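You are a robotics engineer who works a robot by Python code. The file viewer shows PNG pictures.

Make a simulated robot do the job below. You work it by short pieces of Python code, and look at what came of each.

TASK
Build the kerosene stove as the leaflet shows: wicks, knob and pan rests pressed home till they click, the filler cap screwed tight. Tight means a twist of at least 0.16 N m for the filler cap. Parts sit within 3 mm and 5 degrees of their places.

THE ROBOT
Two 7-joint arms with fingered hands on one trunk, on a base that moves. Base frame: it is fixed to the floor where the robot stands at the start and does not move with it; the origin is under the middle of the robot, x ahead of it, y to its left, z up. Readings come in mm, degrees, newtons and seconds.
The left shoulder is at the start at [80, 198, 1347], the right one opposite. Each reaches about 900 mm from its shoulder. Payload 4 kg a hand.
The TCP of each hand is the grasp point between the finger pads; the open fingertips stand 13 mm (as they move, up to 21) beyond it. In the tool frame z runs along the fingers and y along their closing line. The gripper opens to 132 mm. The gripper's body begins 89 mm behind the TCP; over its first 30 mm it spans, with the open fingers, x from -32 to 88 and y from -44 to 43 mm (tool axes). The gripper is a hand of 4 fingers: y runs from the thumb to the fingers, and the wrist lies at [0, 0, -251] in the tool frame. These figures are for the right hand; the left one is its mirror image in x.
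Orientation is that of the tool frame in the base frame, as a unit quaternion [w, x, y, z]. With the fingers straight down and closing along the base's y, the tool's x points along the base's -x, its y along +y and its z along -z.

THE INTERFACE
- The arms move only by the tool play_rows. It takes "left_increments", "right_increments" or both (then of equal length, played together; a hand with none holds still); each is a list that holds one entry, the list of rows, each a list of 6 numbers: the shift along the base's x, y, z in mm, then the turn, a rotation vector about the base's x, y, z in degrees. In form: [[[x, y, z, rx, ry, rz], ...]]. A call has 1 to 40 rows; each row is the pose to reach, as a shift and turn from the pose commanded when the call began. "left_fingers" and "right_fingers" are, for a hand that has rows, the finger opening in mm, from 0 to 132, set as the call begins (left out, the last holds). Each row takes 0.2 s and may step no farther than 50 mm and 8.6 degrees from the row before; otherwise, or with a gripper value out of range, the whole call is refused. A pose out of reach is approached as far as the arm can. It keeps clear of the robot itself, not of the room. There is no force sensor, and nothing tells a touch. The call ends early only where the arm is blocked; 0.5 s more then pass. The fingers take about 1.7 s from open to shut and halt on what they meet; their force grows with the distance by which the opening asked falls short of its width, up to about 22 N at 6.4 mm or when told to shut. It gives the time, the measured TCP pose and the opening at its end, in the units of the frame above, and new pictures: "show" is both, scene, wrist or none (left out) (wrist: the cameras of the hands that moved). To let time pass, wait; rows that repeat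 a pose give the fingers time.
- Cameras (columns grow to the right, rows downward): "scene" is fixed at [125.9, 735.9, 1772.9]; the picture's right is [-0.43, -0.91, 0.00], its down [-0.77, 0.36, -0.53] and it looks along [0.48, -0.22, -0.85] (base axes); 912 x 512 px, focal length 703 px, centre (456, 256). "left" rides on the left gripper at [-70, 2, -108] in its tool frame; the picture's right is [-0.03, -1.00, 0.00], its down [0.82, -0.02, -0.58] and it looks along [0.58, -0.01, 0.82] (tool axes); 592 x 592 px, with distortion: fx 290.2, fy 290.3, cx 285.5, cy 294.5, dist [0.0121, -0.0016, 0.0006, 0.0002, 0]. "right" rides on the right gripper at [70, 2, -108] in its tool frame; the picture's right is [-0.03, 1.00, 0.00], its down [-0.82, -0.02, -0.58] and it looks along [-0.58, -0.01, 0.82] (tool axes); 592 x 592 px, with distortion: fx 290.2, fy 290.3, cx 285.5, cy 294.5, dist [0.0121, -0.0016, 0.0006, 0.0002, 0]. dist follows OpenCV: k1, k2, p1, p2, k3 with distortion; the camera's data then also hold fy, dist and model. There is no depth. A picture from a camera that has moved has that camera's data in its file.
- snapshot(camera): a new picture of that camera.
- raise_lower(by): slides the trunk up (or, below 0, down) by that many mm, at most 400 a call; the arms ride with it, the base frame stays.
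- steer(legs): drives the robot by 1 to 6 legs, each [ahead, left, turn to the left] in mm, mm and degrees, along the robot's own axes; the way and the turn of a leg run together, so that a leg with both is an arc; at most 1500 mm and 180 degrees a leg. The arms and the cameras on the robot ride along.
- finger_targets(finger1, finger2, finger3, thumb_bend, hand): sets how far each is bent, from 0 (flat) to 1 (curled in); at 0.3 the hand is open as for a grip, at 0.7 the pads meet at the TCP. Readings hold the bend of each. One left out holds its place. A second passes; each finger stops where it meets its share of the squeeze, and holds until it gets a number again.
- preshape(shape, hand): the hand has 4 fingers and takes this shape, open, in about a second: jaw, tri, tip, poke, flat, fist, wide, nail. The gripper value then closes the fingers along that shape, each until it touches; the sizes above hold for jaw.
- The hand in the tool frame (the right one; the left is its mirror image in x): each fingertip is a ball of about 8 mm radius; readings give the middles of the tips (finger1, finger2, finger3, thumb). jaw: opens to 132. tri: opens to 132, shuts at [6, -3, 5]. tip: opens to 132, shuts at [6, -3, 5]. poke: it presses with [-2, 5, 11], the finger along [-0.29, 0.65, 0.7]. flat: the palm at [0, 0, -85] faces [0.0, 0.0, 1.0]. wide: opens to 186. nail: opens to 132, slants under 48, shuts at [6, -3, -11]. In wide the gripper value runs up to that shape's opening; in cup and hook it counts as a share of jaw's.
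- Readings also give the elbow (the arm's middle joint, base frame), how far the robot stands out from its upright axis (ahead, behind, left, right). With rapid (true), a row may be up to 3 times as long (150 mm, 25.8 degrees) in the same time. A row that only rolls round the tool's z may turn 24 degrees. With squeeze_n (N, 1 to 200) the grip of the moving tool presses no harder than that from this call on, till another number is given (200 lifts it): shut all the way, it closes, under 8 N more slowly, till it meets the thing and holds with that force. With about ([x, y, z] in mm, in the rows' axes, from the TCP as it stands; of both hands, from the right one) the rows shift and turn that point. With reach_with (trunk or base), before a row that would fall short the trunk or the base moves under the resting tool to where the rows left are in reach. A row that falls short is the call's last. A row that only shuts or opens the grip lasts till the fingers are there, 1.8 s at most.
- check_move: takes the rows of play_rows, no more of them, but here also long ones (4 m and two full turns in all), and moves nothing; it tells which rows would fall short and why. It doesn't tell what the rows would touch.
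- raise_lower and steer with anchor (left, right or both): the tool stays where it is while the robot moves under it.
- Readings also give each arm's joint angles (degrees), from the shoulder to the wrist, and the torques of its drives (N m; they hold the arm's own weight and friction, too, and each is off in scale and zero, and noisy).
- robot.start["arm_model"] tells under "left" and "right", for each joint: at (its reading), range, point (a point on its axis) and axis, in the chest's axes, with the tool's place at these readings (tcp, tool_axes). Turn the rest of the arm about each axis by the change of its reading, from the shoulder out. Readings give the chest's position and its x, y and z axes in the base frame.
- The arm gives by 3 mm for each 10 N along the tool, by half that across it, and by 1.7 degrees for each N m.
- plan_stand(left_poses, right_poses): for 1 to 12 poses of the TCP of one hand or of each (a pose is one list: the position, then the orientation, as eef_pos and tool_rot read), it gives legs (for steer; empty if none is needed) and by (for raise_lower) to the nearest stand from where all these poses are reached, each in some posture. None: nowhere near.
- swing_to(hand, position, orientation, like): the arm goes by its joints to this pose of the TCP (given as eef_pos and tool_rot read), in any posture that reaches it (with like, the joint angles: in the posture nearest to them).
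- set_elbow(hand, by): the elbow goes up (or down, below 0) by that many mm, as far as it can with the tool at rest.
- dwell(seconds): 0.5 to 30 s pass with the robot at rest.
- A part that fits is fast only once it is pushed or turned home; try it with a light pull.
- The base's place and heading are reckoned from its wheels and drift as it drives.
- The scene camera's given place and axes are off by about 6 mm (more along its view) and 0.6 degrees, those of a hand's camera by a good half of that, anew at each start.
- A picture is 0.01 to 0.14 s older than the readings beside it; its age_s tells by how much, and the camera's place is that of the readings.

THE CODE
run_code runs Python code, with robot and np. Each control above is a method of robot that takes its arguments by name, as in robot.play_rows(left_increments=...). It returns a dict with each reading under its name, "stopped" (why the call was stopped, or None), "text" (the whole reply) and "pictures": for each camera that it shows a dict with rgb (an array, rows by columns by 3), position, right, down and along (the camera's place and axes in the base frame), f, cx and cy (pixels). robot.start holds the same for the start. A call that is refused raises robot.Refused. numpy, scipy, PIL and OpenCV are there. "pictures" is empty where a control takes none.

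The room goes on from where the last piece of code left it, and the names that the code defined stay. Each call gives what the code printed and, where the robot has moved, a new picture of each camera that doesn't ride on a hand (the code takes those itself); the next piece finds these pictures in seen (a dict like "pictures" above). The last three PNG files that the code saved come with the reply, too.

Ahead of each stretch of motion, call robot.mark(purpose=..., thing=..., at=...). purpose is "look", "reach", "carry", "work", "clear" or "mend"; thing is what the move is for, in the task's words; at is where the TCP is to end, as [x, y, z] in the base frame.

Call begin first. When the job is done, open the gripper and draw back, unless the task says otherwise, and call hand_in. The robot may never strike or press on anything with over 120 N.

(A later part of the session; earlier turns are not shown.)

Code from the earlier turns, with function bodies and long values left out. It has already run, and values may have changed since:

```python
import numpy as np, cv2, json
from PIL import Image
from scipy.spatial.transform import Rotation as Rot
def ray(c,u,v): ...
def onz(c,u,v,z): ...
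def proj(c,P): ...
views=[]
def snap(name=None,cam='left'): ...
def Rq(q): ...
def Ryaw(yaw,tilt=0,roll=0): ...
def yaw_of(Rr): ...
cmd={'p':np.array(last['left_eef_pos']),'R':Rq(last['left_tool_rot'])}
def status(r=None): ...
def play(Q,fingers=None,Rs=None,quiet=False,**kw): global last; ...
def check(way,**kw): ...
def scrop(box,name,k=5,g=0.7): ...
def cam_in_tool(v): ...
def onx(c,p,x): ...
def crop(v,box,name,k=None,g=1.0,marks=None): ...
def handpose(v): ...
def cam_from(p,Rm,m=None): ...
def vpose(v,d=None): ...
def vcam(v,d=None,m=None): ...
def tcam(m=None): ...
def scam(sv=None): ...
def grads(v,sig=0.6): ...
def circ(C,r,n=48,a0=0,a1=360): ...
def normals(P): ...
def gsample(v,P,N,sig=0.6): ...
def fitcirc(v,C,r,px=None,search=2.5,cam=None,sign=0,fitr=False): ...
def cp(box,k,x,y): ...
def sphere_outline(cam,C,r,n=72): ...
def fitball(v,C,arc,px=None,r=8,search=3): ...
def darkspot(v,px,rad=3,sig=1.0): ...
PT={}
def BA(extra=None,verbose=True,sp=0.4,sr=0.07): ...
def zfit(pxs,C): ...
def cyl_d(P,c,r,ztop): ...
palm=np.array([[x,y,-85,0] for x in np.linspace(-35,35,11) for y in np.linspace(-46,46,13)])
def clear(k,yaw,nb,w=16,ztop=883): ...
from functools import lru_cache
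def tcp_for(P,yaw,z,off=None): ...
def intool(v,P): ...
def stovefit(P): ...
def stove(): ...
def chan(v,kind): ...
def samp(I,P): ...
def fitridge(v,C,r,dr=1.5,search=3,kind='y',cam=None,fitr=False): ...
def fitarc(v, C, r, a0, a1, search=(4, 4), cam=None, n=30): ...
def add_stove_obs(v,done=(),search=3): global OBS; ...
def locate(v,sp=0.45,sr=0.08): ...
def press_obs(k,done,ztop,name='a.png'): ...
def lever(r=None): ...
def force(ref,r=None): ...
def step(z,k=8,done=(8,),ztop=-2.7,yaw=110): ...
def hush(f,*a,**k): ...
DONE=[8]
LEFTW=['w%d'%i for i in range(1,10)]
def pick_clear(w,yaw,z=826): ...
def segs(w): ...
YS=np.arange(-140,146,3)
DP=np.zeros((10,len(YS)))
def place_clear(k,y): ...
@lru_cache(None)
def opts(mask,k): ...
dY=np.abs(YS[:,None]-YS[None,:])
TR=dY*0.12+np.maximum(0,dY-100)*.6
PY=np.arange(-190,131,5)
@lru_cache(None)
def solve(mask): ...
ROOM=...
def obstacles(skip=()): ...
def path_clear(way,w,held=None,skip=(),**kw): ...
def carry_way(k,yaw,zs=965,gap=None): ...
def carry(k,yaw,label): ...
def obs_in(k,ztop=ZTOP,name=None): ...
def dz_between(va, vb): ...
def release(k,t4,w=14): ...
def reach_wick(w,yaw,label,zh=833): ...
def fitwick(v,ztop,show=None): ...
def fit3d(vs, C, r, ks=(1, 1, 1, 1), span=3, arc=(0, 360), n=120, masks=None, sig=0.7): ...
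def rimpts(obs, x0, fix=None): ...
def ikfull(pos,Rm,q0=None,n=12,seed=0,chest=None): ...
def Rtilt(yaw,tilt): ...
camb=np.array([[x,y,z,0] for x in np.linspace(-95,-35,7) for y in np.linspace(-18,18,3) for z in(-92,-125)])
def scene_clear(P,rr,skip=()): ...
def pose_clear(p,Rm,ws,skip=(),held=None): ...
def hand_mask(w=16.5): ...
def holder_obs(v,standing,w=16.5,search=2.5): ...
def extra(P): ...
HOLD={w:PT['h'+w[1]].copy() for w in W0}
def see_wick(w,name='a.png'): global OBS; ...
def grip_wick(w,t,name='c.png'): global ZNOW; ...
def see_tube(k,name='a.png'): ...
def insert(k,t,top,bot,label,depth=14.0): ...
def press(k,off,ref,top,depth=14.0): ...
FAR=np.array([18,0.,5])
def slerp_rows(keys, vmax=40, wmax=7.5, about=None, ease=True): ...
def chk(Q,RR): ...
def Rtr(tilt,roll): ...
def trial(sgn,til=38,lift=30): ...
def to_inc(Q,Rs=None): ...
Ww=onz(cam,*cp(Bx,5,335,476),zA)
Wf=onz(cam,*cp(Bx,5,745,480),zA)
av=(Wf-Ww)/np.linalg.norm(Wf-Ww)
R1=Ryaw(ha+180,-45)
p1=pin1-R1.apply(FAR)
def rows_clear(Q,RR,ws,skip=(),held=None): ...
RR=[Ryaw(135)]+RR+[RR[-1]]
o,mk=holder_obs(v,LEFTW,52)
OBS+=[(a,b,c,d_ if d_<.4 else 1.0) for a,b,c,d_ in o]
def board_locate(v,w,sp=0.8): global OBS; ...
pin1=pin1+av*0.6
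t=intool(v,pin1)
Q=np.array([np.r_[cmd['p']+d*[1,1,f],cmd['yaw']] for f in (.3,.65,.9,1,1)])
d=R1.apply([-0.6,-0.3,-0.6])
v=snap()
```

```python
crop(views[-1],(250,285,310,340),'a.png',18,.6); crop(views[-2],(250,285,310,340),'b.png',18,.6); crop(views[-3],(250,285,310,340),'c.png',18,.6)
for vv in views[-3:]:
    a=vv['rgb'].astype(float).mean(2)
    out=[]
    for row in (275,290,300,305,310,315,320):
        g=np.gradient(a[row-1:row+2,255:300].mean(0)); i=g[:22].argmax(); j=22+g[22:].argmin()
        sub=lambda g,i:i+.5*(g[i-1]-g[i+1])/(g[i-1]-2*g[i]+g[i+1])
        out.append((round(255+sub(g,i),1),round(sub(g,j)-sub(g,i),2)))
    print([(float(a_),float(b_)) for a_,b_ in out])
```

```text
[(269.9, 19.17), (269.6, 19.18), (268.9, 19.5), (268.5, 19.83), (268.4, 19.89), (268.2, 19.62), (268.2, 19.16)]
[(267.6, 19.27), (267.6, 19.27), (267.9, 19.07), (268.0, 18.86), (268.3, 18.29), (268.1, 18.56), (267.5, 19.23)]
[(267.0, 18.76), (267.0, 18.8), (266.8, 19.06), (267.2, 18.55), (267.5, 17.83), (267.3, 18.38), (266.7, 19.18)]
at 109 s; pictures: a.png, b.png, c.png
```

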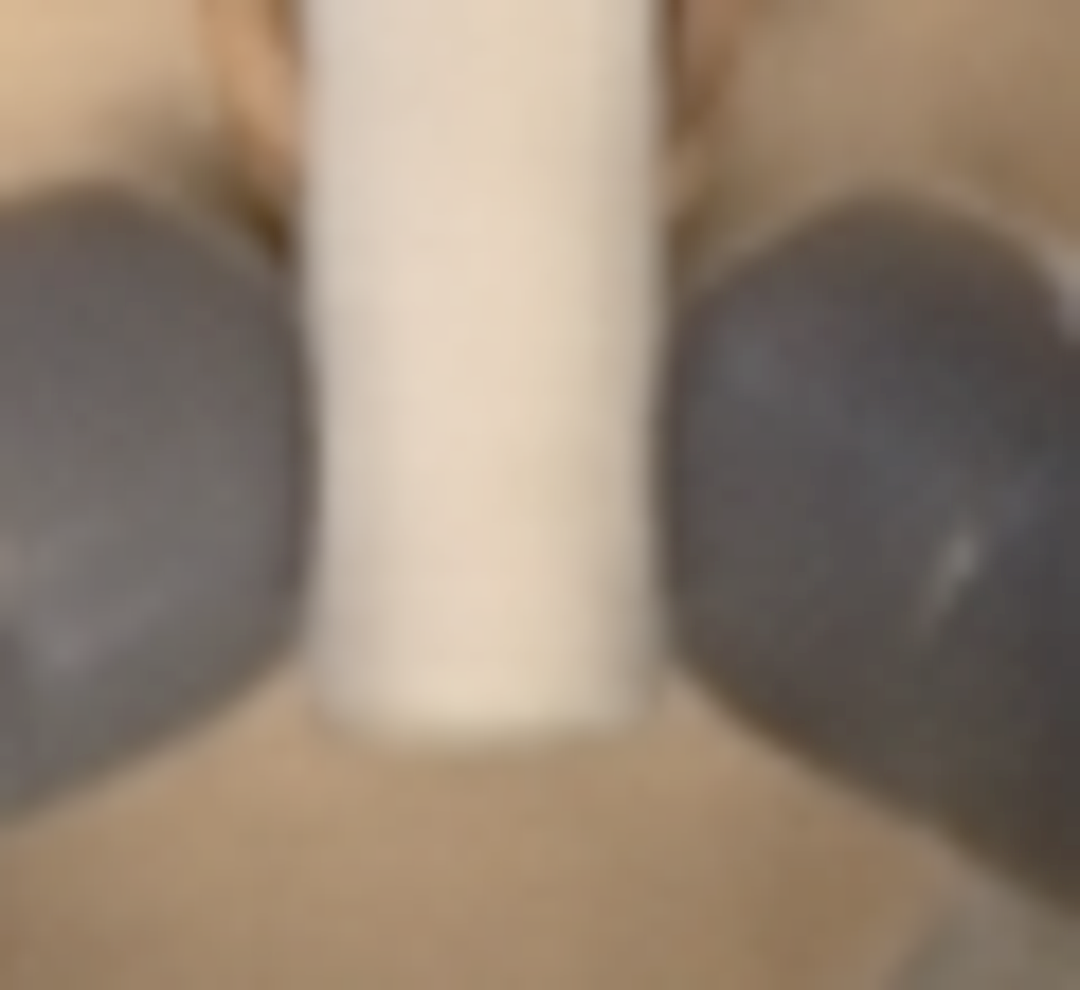

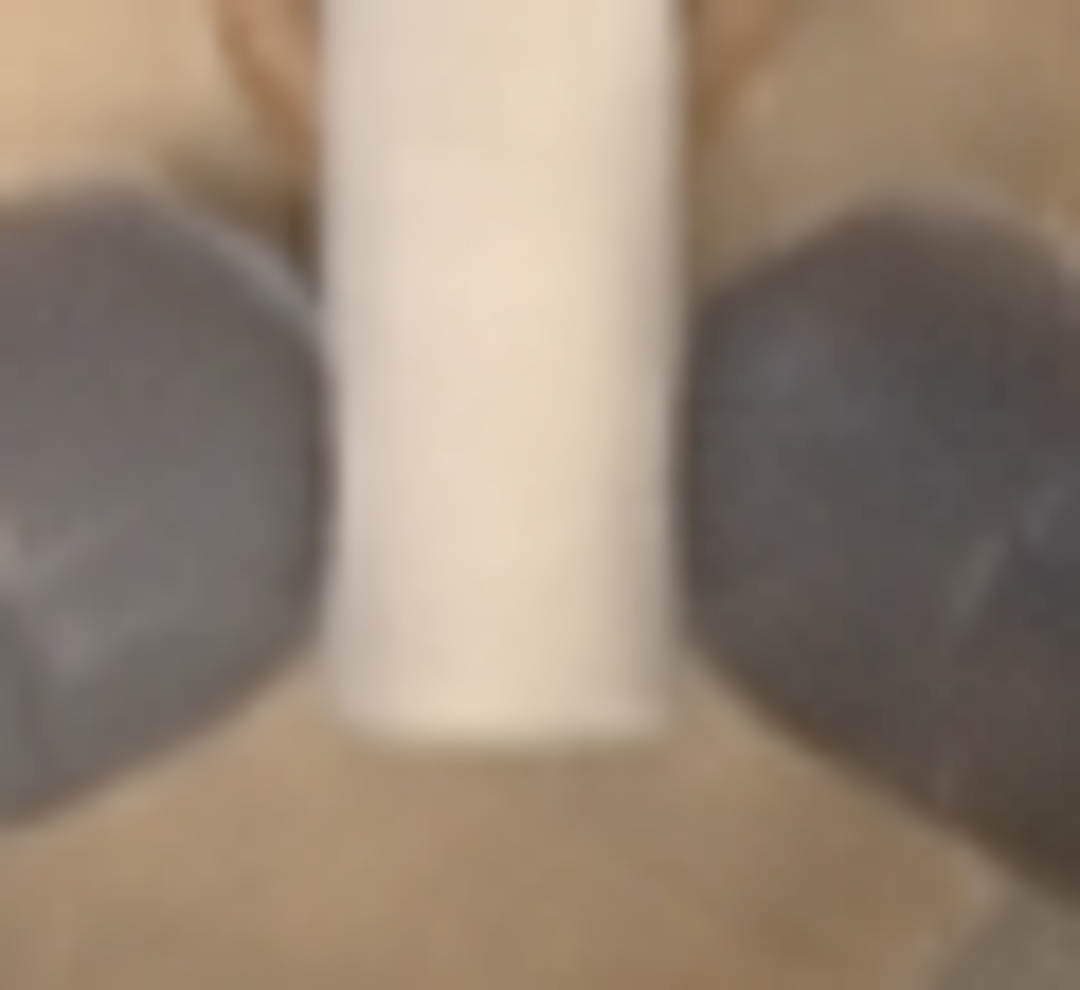

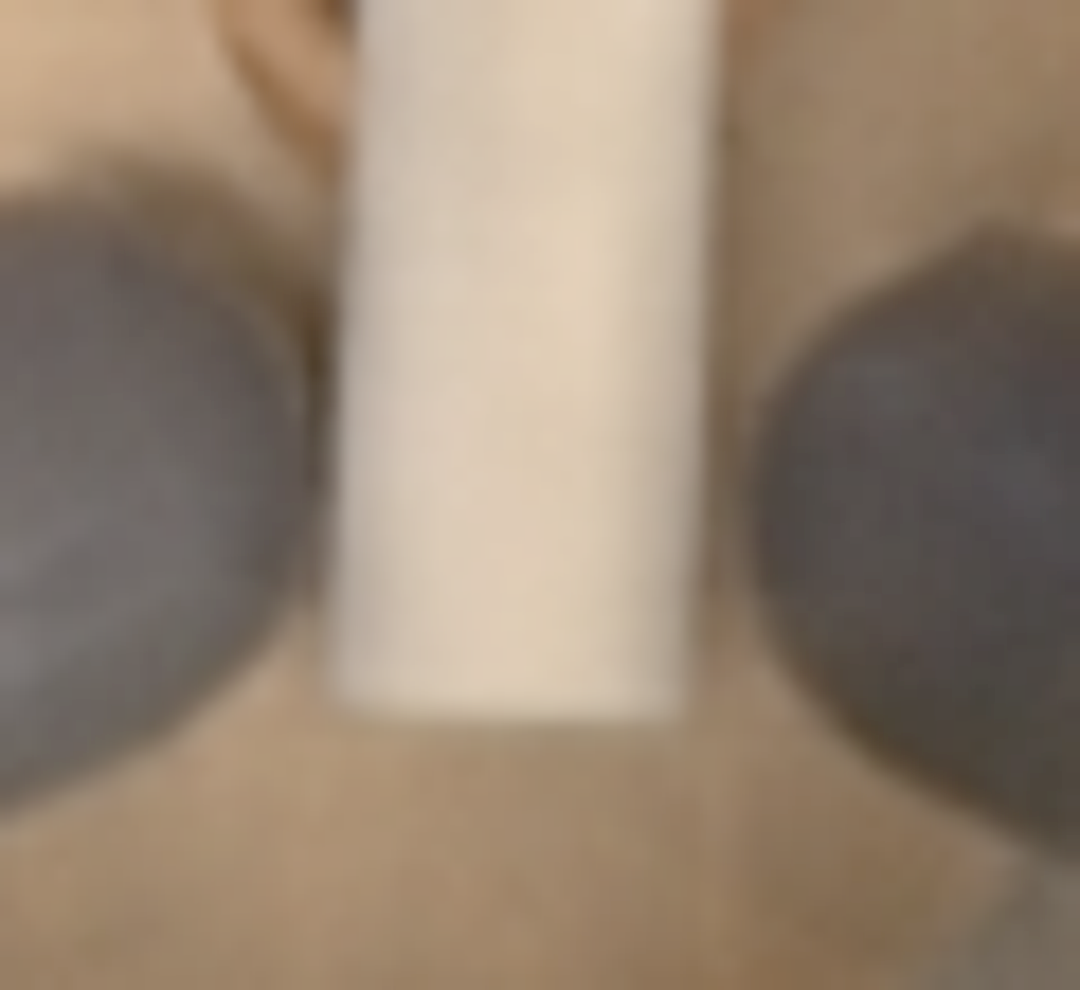

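```python
for n in ('lying1','lying2','lying3'): ROOM.pop(n)
R2=R1*Rot.from_euler('z',180,degrees=True); H=HOLD['w5']
p2=np.r_[H[:2],825]-R2.apply(FAR+[0,0.8,0])-[0.6,1.2,1.2]
pr=np.r_[(cmd['p'][:2]+p2[:2])/2,842]
rolls=[12,34,57,80,103,126,149,170,180]
Q=np.array([np.r_[pr,0]]*(1+len(rolls))+[np.r_[p2+[0,0,17],0]]*2); RR=[R1]+[R1*Rot.from_euler('z',a_,degrees=True) for a_ in rolls]+[R2]*2
for i in range(len(Q)): Q[i,3]=yaw_of(RR[i])
HW=np.array([np.r_[FAR+np.array([-.707,0,.707])*t_,5] for t_ in np.arange(-5,32,4.)])
print(rows_clear(Q,RR,(6,20),held=HW)); inc,_=to_inc(Q,RR); tx=robot.check_move(left_increments=[inc])['text']; print(tx); assert tx.startswith('every')
robot.mark(purpose='mend',thing='the fallen wick: stand it in the holder',at=list(map(float,p2)))
play(Q,Rs=RR)
v=snap('L.png'); crop(v,(190,190,370,370),'a.png',6,.7,[proj(vcam(v),circ(H,9))])
```

```text
[(4.3, 'hw5'), (15.8, 'rest0'), (18.5, 'board'), (26.5, 'table'), (27.5, 'hw6')]
every row is in reach
left fingertips at the last pose, as now bent (base frame): [[589.0, 406.0, 816.0], [576.0, 383.0, 842.0], [592.0, 368.0, 842.0], [615.0, 380.0, 816.0]]
t 111.7 stop None tcp [595.7, 386.4, 832.4] err [-0.23 -0.41  0.79] yaw -133.6 zax [-27.92 -29.26] w 20.9 bend [0.64, 0.68, 0.69, 0.64]
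   tips [[-17.7, 18.0, 4.5], [18.3, 12.2, 5.7], [18.2, -9.8, 4.7], [-17.8, -17.7, 5.8]] j [62.7, 6.9, 55.7, 9.7, 124.1, 156.3, -142.0] tq [0.63, 16.01, 15.06, 5.47, 0.15, 0.38, 0.05] chest z 1351.3
at 112 s; pictures: scene, L.png, a.png
```

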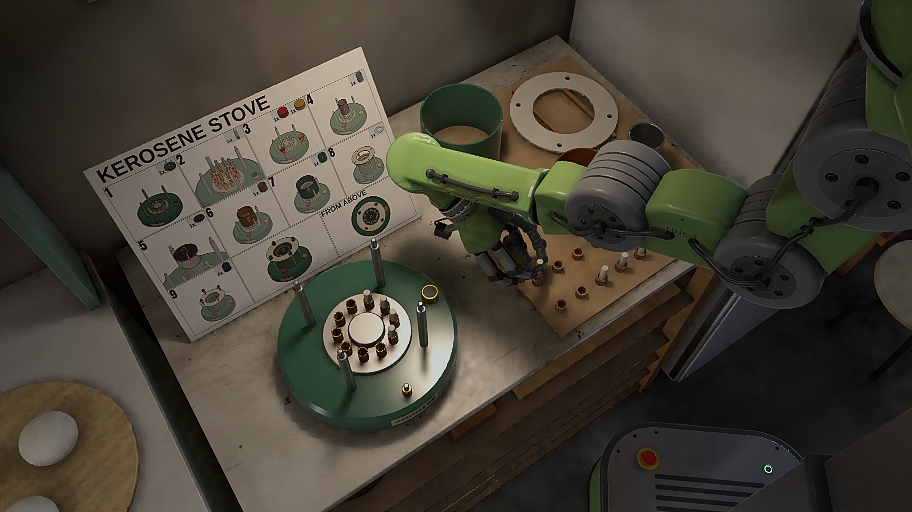

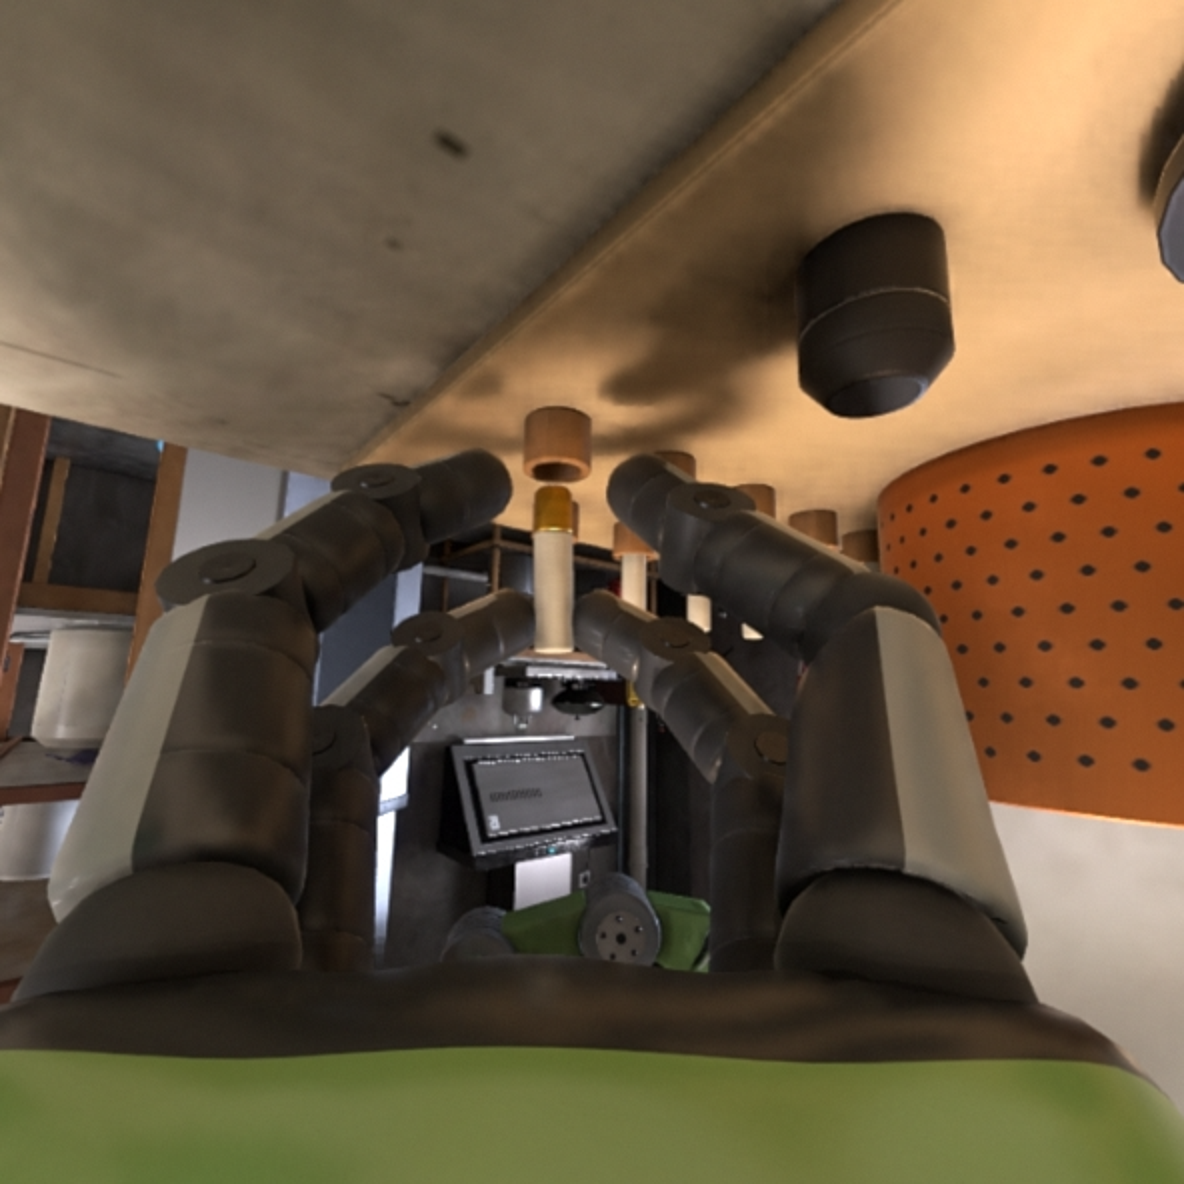

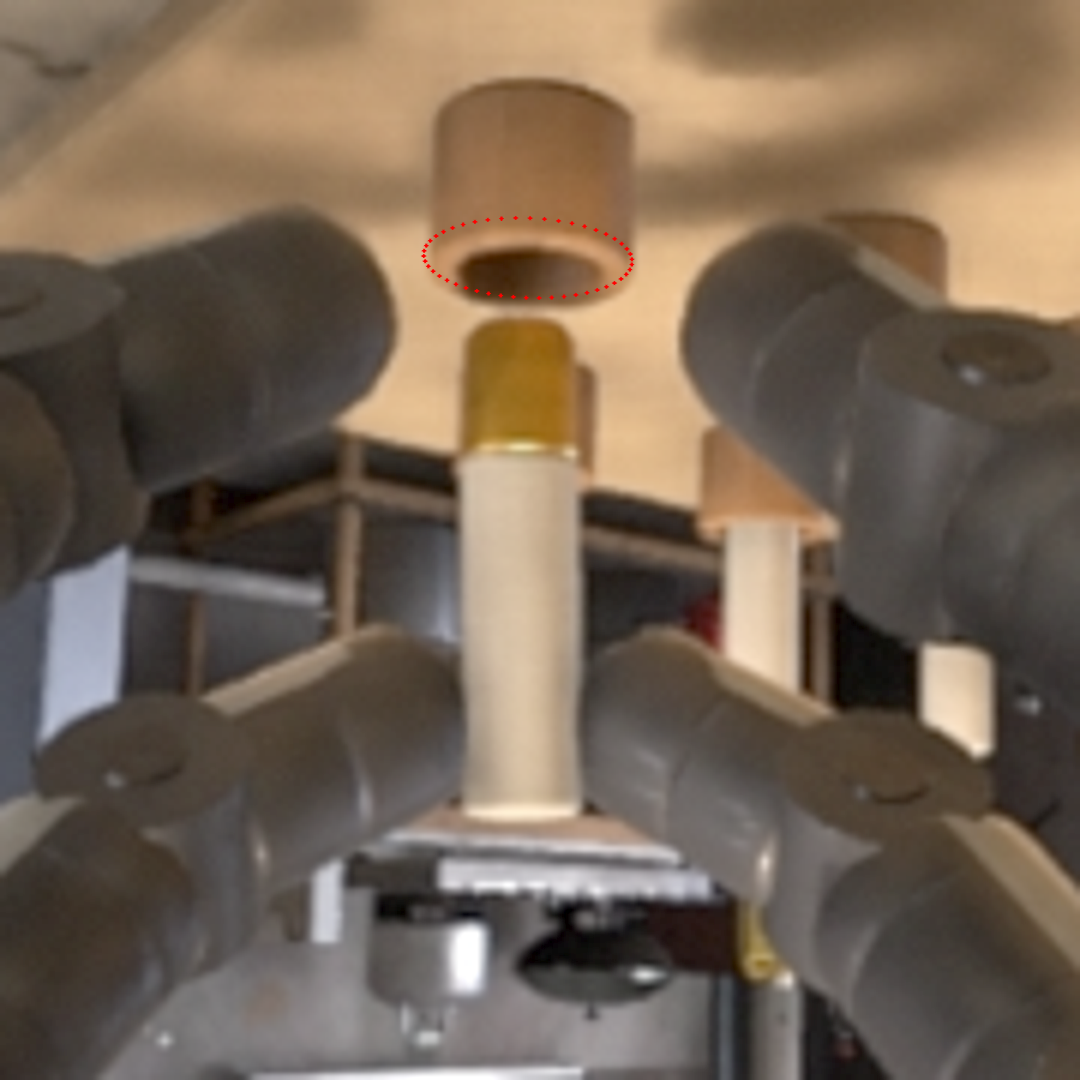

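```python
ps=[snap(cam='scene') for i in range(6)]; p=dict(ps[0]); p['rgb']=np.mean([q['rgb'] for q in ps],0).astype(np.uint8)
tc=tcam(); Bx=(190,190)
# wick in the tool frame: white end by the pinch, foot along the camera ray at 42 mm
o,dw=ray(tc,*cp(Bx,6,523,812)); o,df=ray(tc,*cp(Bx,6,517,326))
hp,hR=vpose(v)
mk=[proj(scam(),circ(H,9,24))]
for tilt in (-8,0,8):
    a_=np.array([-np.cos(np.radians(45+tilt)),0,np.sin(np.radians(45+tilt))]); pin=np.array([17.3,1.2,4.3]); 
    A=pin-a_*6.7; B=pin+a_*35.3
    print(tilt,proj(tc,[A,B]).ravel(),'foot world',hp+hR.apply(B)-H)
    mk.append((proj(scam(),[hp+hR.apply(B),hp+hR.apply(pin+a_*23.3)]),(0,255,0) if tilt==0 else (0,0,255)))
print(cp(Bx,6,523,812),cp(Bx,6,517,326))
crop(p,(518,250,562,294),'a.png',26,.8,mk); crop(p,(518,250,562,294),'b.png',26,.8)
```

```text
-8 [275.33 324.86 277.64 240.48] foot world [3.52 3.32 5.94]
0 [275.3  324.87 277.7  243.23] foot world [ 0.14 -0.24  5.59]
8 [275.28 324.6  277.73 247.05] foot world [-3.25 -3.8   5.94]
(276.75, 324.91666666666663) (275.75, 243.91666666666666)
at 112 s; pictures: a.png, b.png
```

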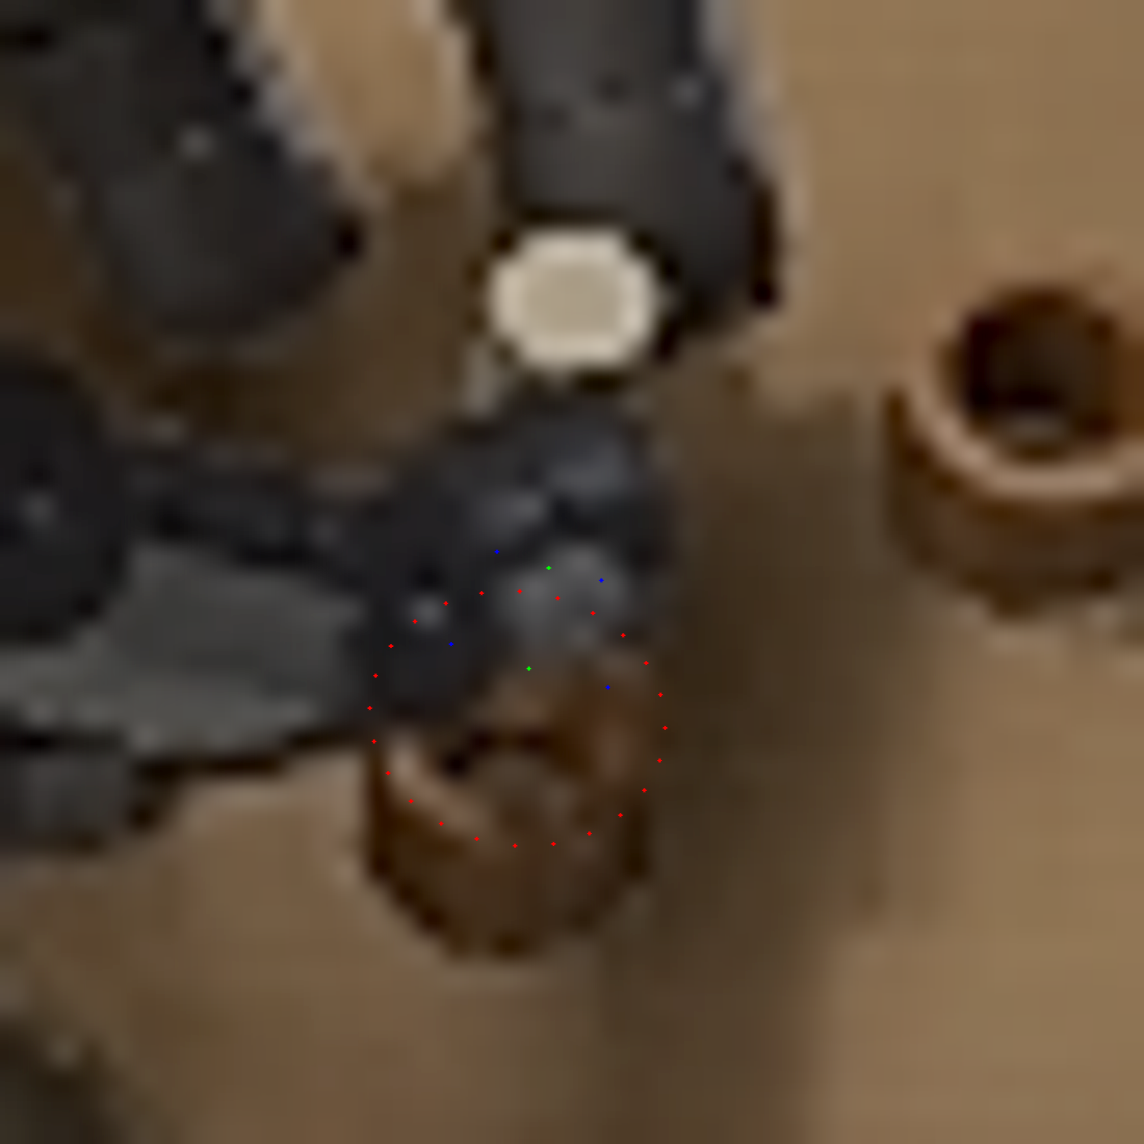

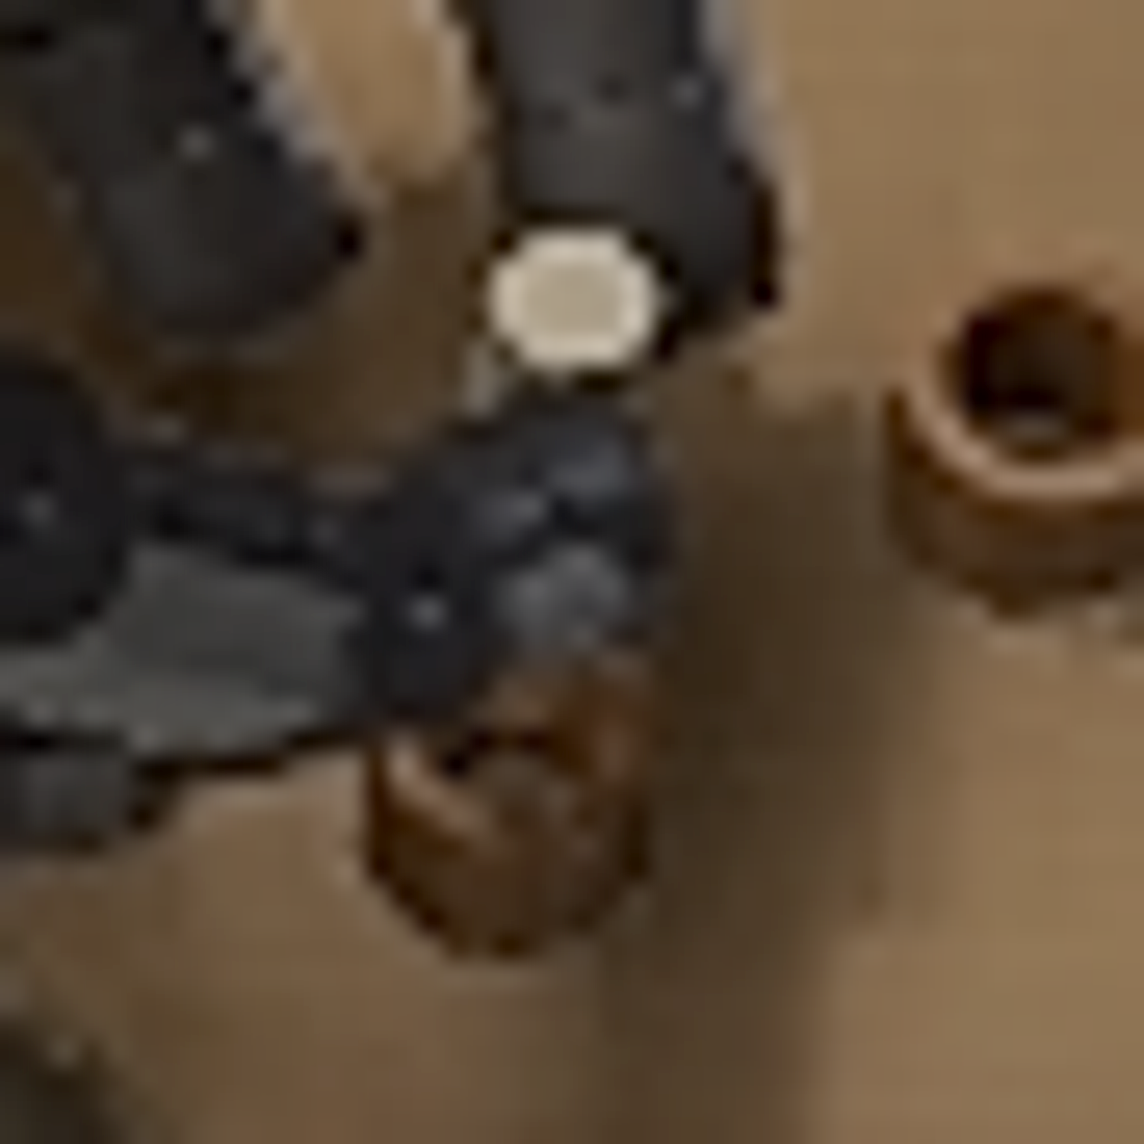

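```python
Bs=(518,250); a_=np.array([-np.cos(np.radians(46)),0,np.sin(np.radians(46))]); pin=np.array([17.3,0.9,4.3])
Atop=hp+hR.apply(pin-a_*6.7); print('top by hand',Atop-H,'top by scene',onz(scam(),*cp(Bs,26,571,298),Atop[2])-H,'holder by scene',onz(scam(),*cp(Bs,26,512,722),H[2])-H,'h6',onz(scam(),*cp(Bs,26,1040,377),H[2])-HOLD['w6'])
print('holder in tool',intool(v,H),'ray',onz(vcam(v),*cp(Bx,6,531,268),H[2])-H)
```

```text
top by hand [ 0.47 -0.4  47.59] top by scene [ 1.45  0.88 47.59] holder by scene [-0.16  0.38  0.  ] h6 [ 0.07  0.31 -0.  ]
holder in tool [-11.67   1.46  33.16] ray [-1.07 -1.55  0.  ]
at 112 s; pictures: none, as the robot has not moved
```

```python
d=R2.apply([0,-1.2,0]); p=cmd['p']+d
play(np.array([np.r_[p+[0,0,-z],cmd['yaw']] for z in (2,5.5,9,9)]),Rs=[R2]*4)
v=snap(); crop(v,(190,190,370,370),'a.png',6,.7)
```

```text
t 112.7 stop None tcp [597.1, 387.9, 822.8] err [0.3  1.92 0.19] yaw -133.5 zax [-27.83 -29.37] w 20.9 bend [0.64, 0.68, 0.69, 0.64]
   tips [[-17.7, 18.0, 4.5], [18.3, 12.2, 5.7], [18.2, -9.8, 4.7], [-17.8, -17.7, 5.8]] j [62.6, 7.9, 52.2, 11.7, 125.4, 154.9, -140.6] tq [0.62, 16.3, 15.44, 5.59, 0.17, 0.4, 0.15] chest z 1351.3
at 113 s; pictures: scene, a.png
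```

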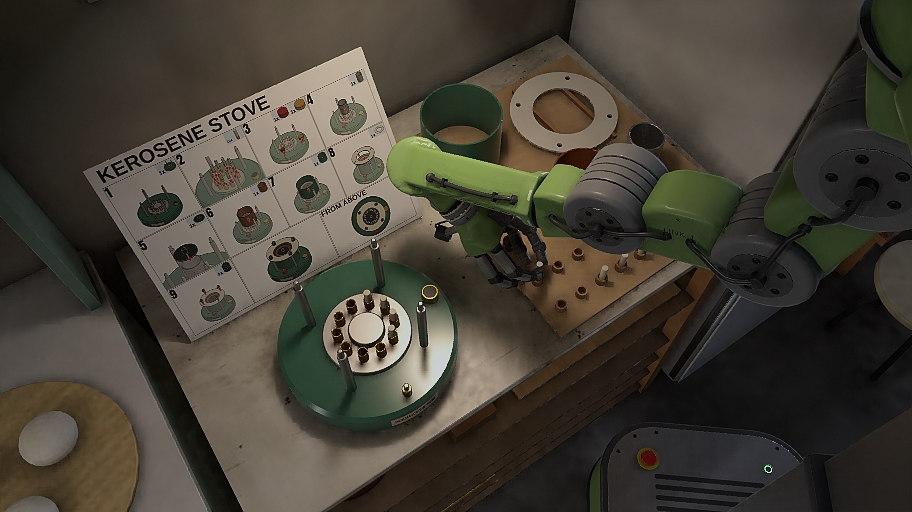

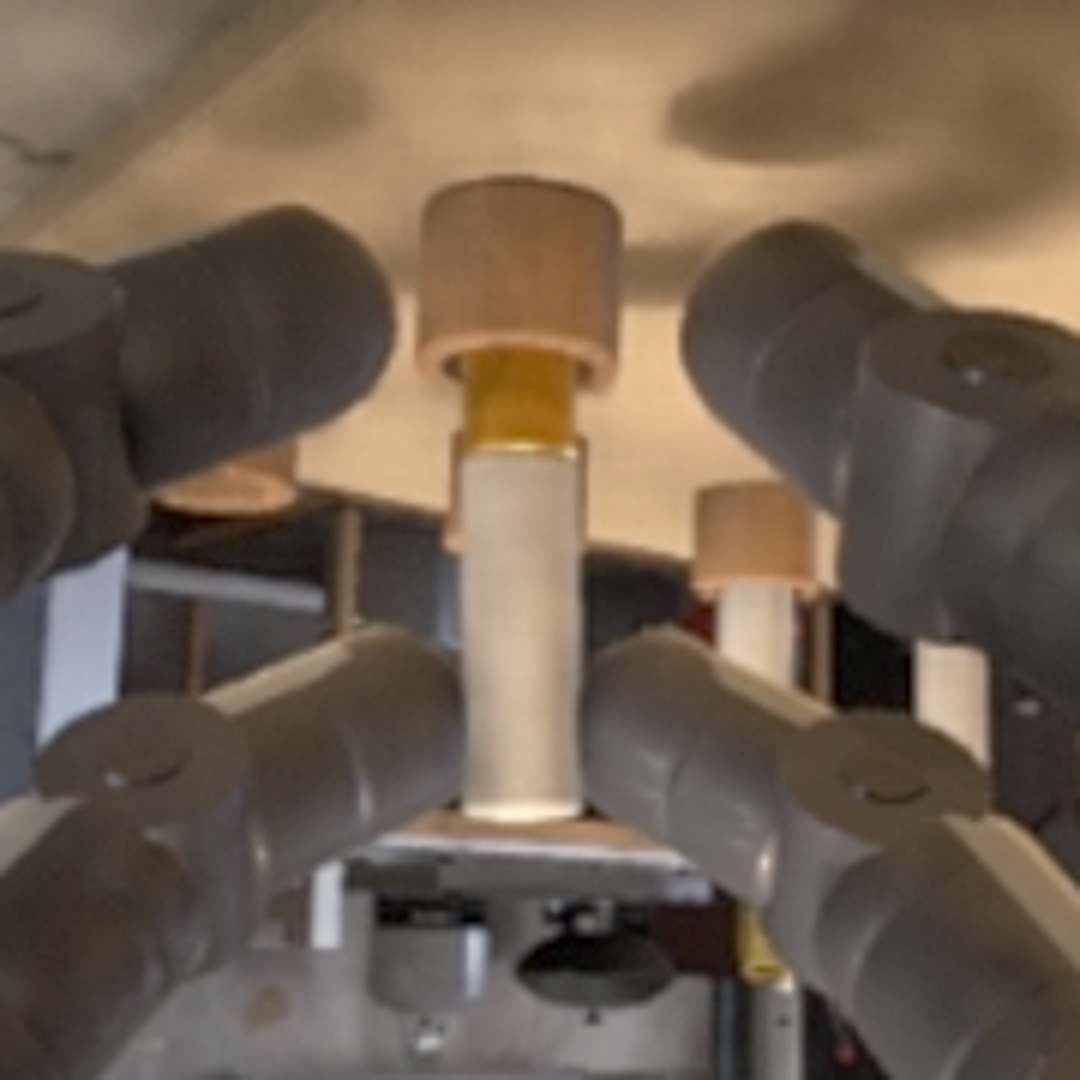

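```python
print(pose_clear(cmd['p']+[0,0,-7.5],R2,(6,20),skip=('hw5',))[:3])
p=cmd['p'].copy()
play(np.array([np.r_[p+[0,0,-z],cmd['yaw']] for z in (4,7.8,7.8)]),Rs=[R2]*3,quiet=True)
play(np.array([np.r_[cmd['p'],cmd['yaw']]]*2),Rs=[R2]*2,fingers=20)
v=snap(); crop(v,(190,190,370,370),'a.png',6,.7)
LEFTW.insert(0,'w5'); PT['w5']=np.r_[HOLD['w5'][:2],PT['w2'][2]]; OBS=[o for o in OBS if o[1]!='w5']
m0=sum(1<<k for k in DONE); best={m0:(np.abs(YS+115)*.15,None)}
for mask in range(1024):
    if mask not in best: continue
    c,_=best[mask]; M=c[:,None]+(TR if mask!=m0 else dY*10); prev=M.argmin(0); base=M.min(0)
    for k in range(10):
        if mask>>k&1: continue
        nc=base+opts(mask,k)[0]; m2=mask|1<<k
        if m2 not in best: best[m2]=(np.full(len(YS),1e9),np.zeros((len(YS),2),int))
        b=nc<best[m2][0]; best[m2][0][b]=nc[b]; best[m2][1][b]=np.c_[np.full(len(YS),k),prev][b]
mask=1023; iy=best[mask][0].argmin(); print(best[mask][0][iy]); seq=[]
while mask!=m0:
    k,pv=best[mask][1][iy]; mask&=~(1<<int(k)); seq.append((int(k),int(YS[iy]),float(round(DP[k,iy],1)),float(round(opts(mask,int(k))[1][iy],1)))); iy=pv
seq=seq[::-1]; print(seq)
WN=['w2','w3','w4','w8','w9']; OBST=[ROOM['orange'],ROOM['rest1']]; PO=np.zeros((5,len(PY))); PN=np.full((5,len(PY),5),99.)
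for i,w in enumerate(WN):
    for iy,y in enumerate(PY):
        F=np.vstack([segs(-5),segs(17),palm,camb]); P=tcp_for(PT[w],y,826)+Ryaw(y).apply(F[:,:3])
        PO[i,iy]=min((cyl_d(P,*OBST[0])-F[:,3]).min(),(cyl_d(P,*OBST[1])-F[:,3]).min()+3)
        PN[i,iy]=[(cyl_d(P,PT[o],4.8,828.5)-F[:,3]).min() if o!=w else 99 for o in WN]
yaws=[q[1] for q in seq]
@lru_cache(None)
def solve(mask):
    n=bin(mask).count('1')
    if n==5: return 0,()
    out=[]
    for i in range(5):
        if mask>>i&1: continue
        nb=[j for j in range(5) if not mask>>j&1]; dn=PN[i][:,nb].min(1); a,b=np.abs(PY-yaws[n]),np.abs(PY-yaws[n+1])
        c=np.maximum(0,8-dn)**2*4+np.maximum(0,8-PO[i])**2*4+(a+b)*.12+b*0.03+np.maximum(0,a-80)*.4+np.maximum(0,b-65)*.4
        iy=c.argmin(); r_=solve(mask|1<<i); out.append((c[iy]+r_[0],((WN[i],int(PY[iy]),float(round(PO[i,iy],1)),float(round(dn[iy],1))),)+r_[1]))
    return min(out)
print(solve(0))
```

```text
[(2.6, 'rest0'), (4.5, 'board'), (12.5, 'table')]
t 114.2 stop None tcp [596.7, 386.2, 816.7] err [-0.1   0.22  1.89] yaw -133.4 zax [-27.96 -29.3 ] w 18.0 bend [0.64, 0.66, 0.67, 0.64]
   tips [[-18.5, 18.5, 4.7], [18.8, 13.0, 4.4], [17.5, -12.9, 4.8], [-18.2, -18.7, 5.8]] j [62.7, 8.8, 49.4, 13.2, 126.4, 153.6, -139.6] tq [1.11, 16.36, 15.04, 5.08, 0.03, 0.45, 0.12] chest z 1351.3
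315.59613115167355
[(4, -20, 23.7, 6.7), (5, -110, 10.9, 4.4), (2, -92, 11.0, 6.7), (1, -80, 17.1, 1.2), (0, -53, 10.9, 4.3), (3, 49, 5.7, 2.6)]
(np.float64(107.00533037821623), (('w4', -100, 17.5, 18.4), ('w9', -135, 5.0, 12.1), ('w8', -170, 7.4, 9.5), ('w3', -55, 12.3, 24.5), ('w2', 25, 24.8, 99.0)))
at 114 s; pictures: scene, a.png
```

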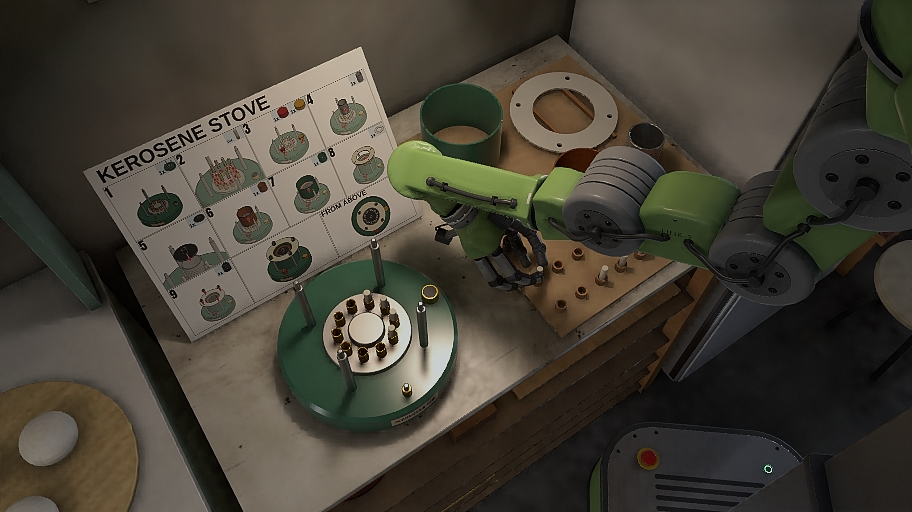

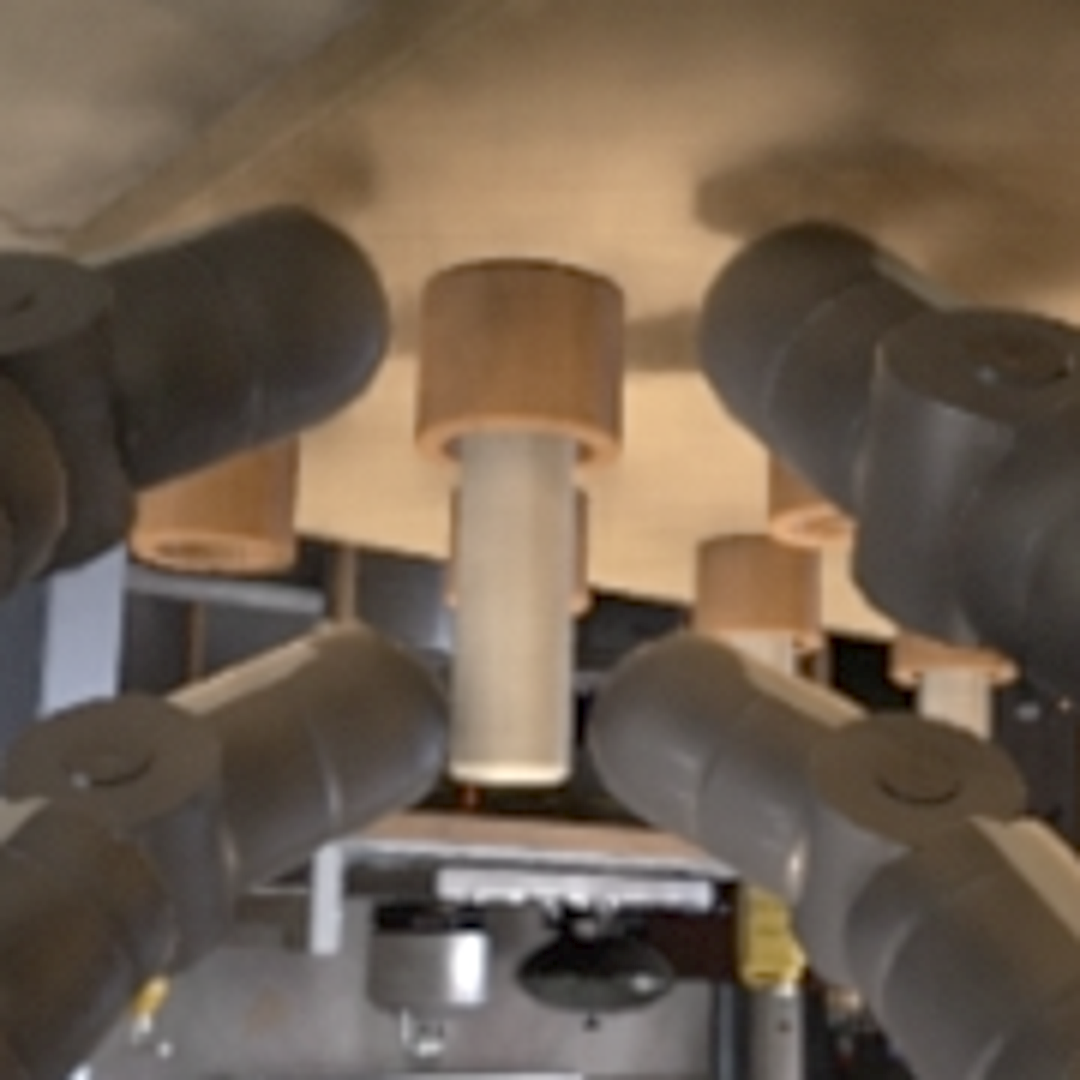

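```python
w='w5'; yw=-85
tg=tcp_for(PT[w],yw,834); p0=cmd['p'].copy()
keys=[(p0+R2.apply([0,0,-14])+[0,0,6],R2),(np.r_[p0[:2]+[4,4],856],Ryaw(-120,30)),(np.r_[tg[:2],862],Ryaw(-95,8)),(np.r_[tg[:2],850],Ryaw(yw)),(tg,Ryaw(yw))]
Q,RR=slerp_rows(keys,vmax=25); print(len(Q),rows_clear(Q,RR,20)); inc,_=to_inc(Q,RR); tx=robot.check_move(left_increments=[inc])['text']; print(tx); assert tx.startswith('every')
robot.mark(purpose='reach',thing='fifth wick (stood up again)',at=list(map(float,tcp_for(PT[w],yw,826))))
Q=np.vstack([np.r_[p0,cmd['yaw']],Q,Q[-1]]); RR=[R2]+RR+[RR[-1]]
play(Q,Rs=RR,fingers=24)
v,t=see_wick(w,'b.png'); Image.fromarray(v['rgb']).resize((1184,1184),Image.BICUBIC).save('L.png')
```

```text
12 [(2.8, 'w5'), (4.0, 'rest0'), (7.8, 'board'), (13.7, 'hw5'), (15.8, 'table')]
every row is in reach
left fingertips at the last pose, as now bent (base frame): [[566.0, 375.0, 830.0], [572.0, 340.0, 830.0], [602.0, 342.0, 830.0], [603.0, 378.0, 829.0]]
t 117.5 stop None tcp [585.5, 357.4, 835.0] err [-0.57 -1.48  1.  ] yaw -84.7 zax [0.16 0.01] w 22.8 bend [0.63, 0.63, 0.63, 0.63]
   tips [[-17.2, 19.6, 5.1], [18.8, 19.9, 5.6], [17.4, -20.4, 5.2], [-18.4, -20.1, 6.4]] j [49.6, -39.2, 53.3, 86.3, 136.3, 124.8, -57.4] tq [1.49, 3.35, 12.42, 7.01, -0.06, -0.05, 0.08] chest z 1350.6
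locate [ 0.57  1.94 -0.11 -0.02 -0.01  0.02] [('w5', [-0.0, -0.3]), ('h0', [-0.4, 0.1]), ('h5', [0.0, 0.1]), ('h6', [0.1, -0.0]), ('h7', [0.1, 0.2])] pose-cmd [0.43 0.42 0.89]
wick in tool [-17.62   0.18   6.2 ]
at 118 s; pictures: scene, b.png, L.png
```

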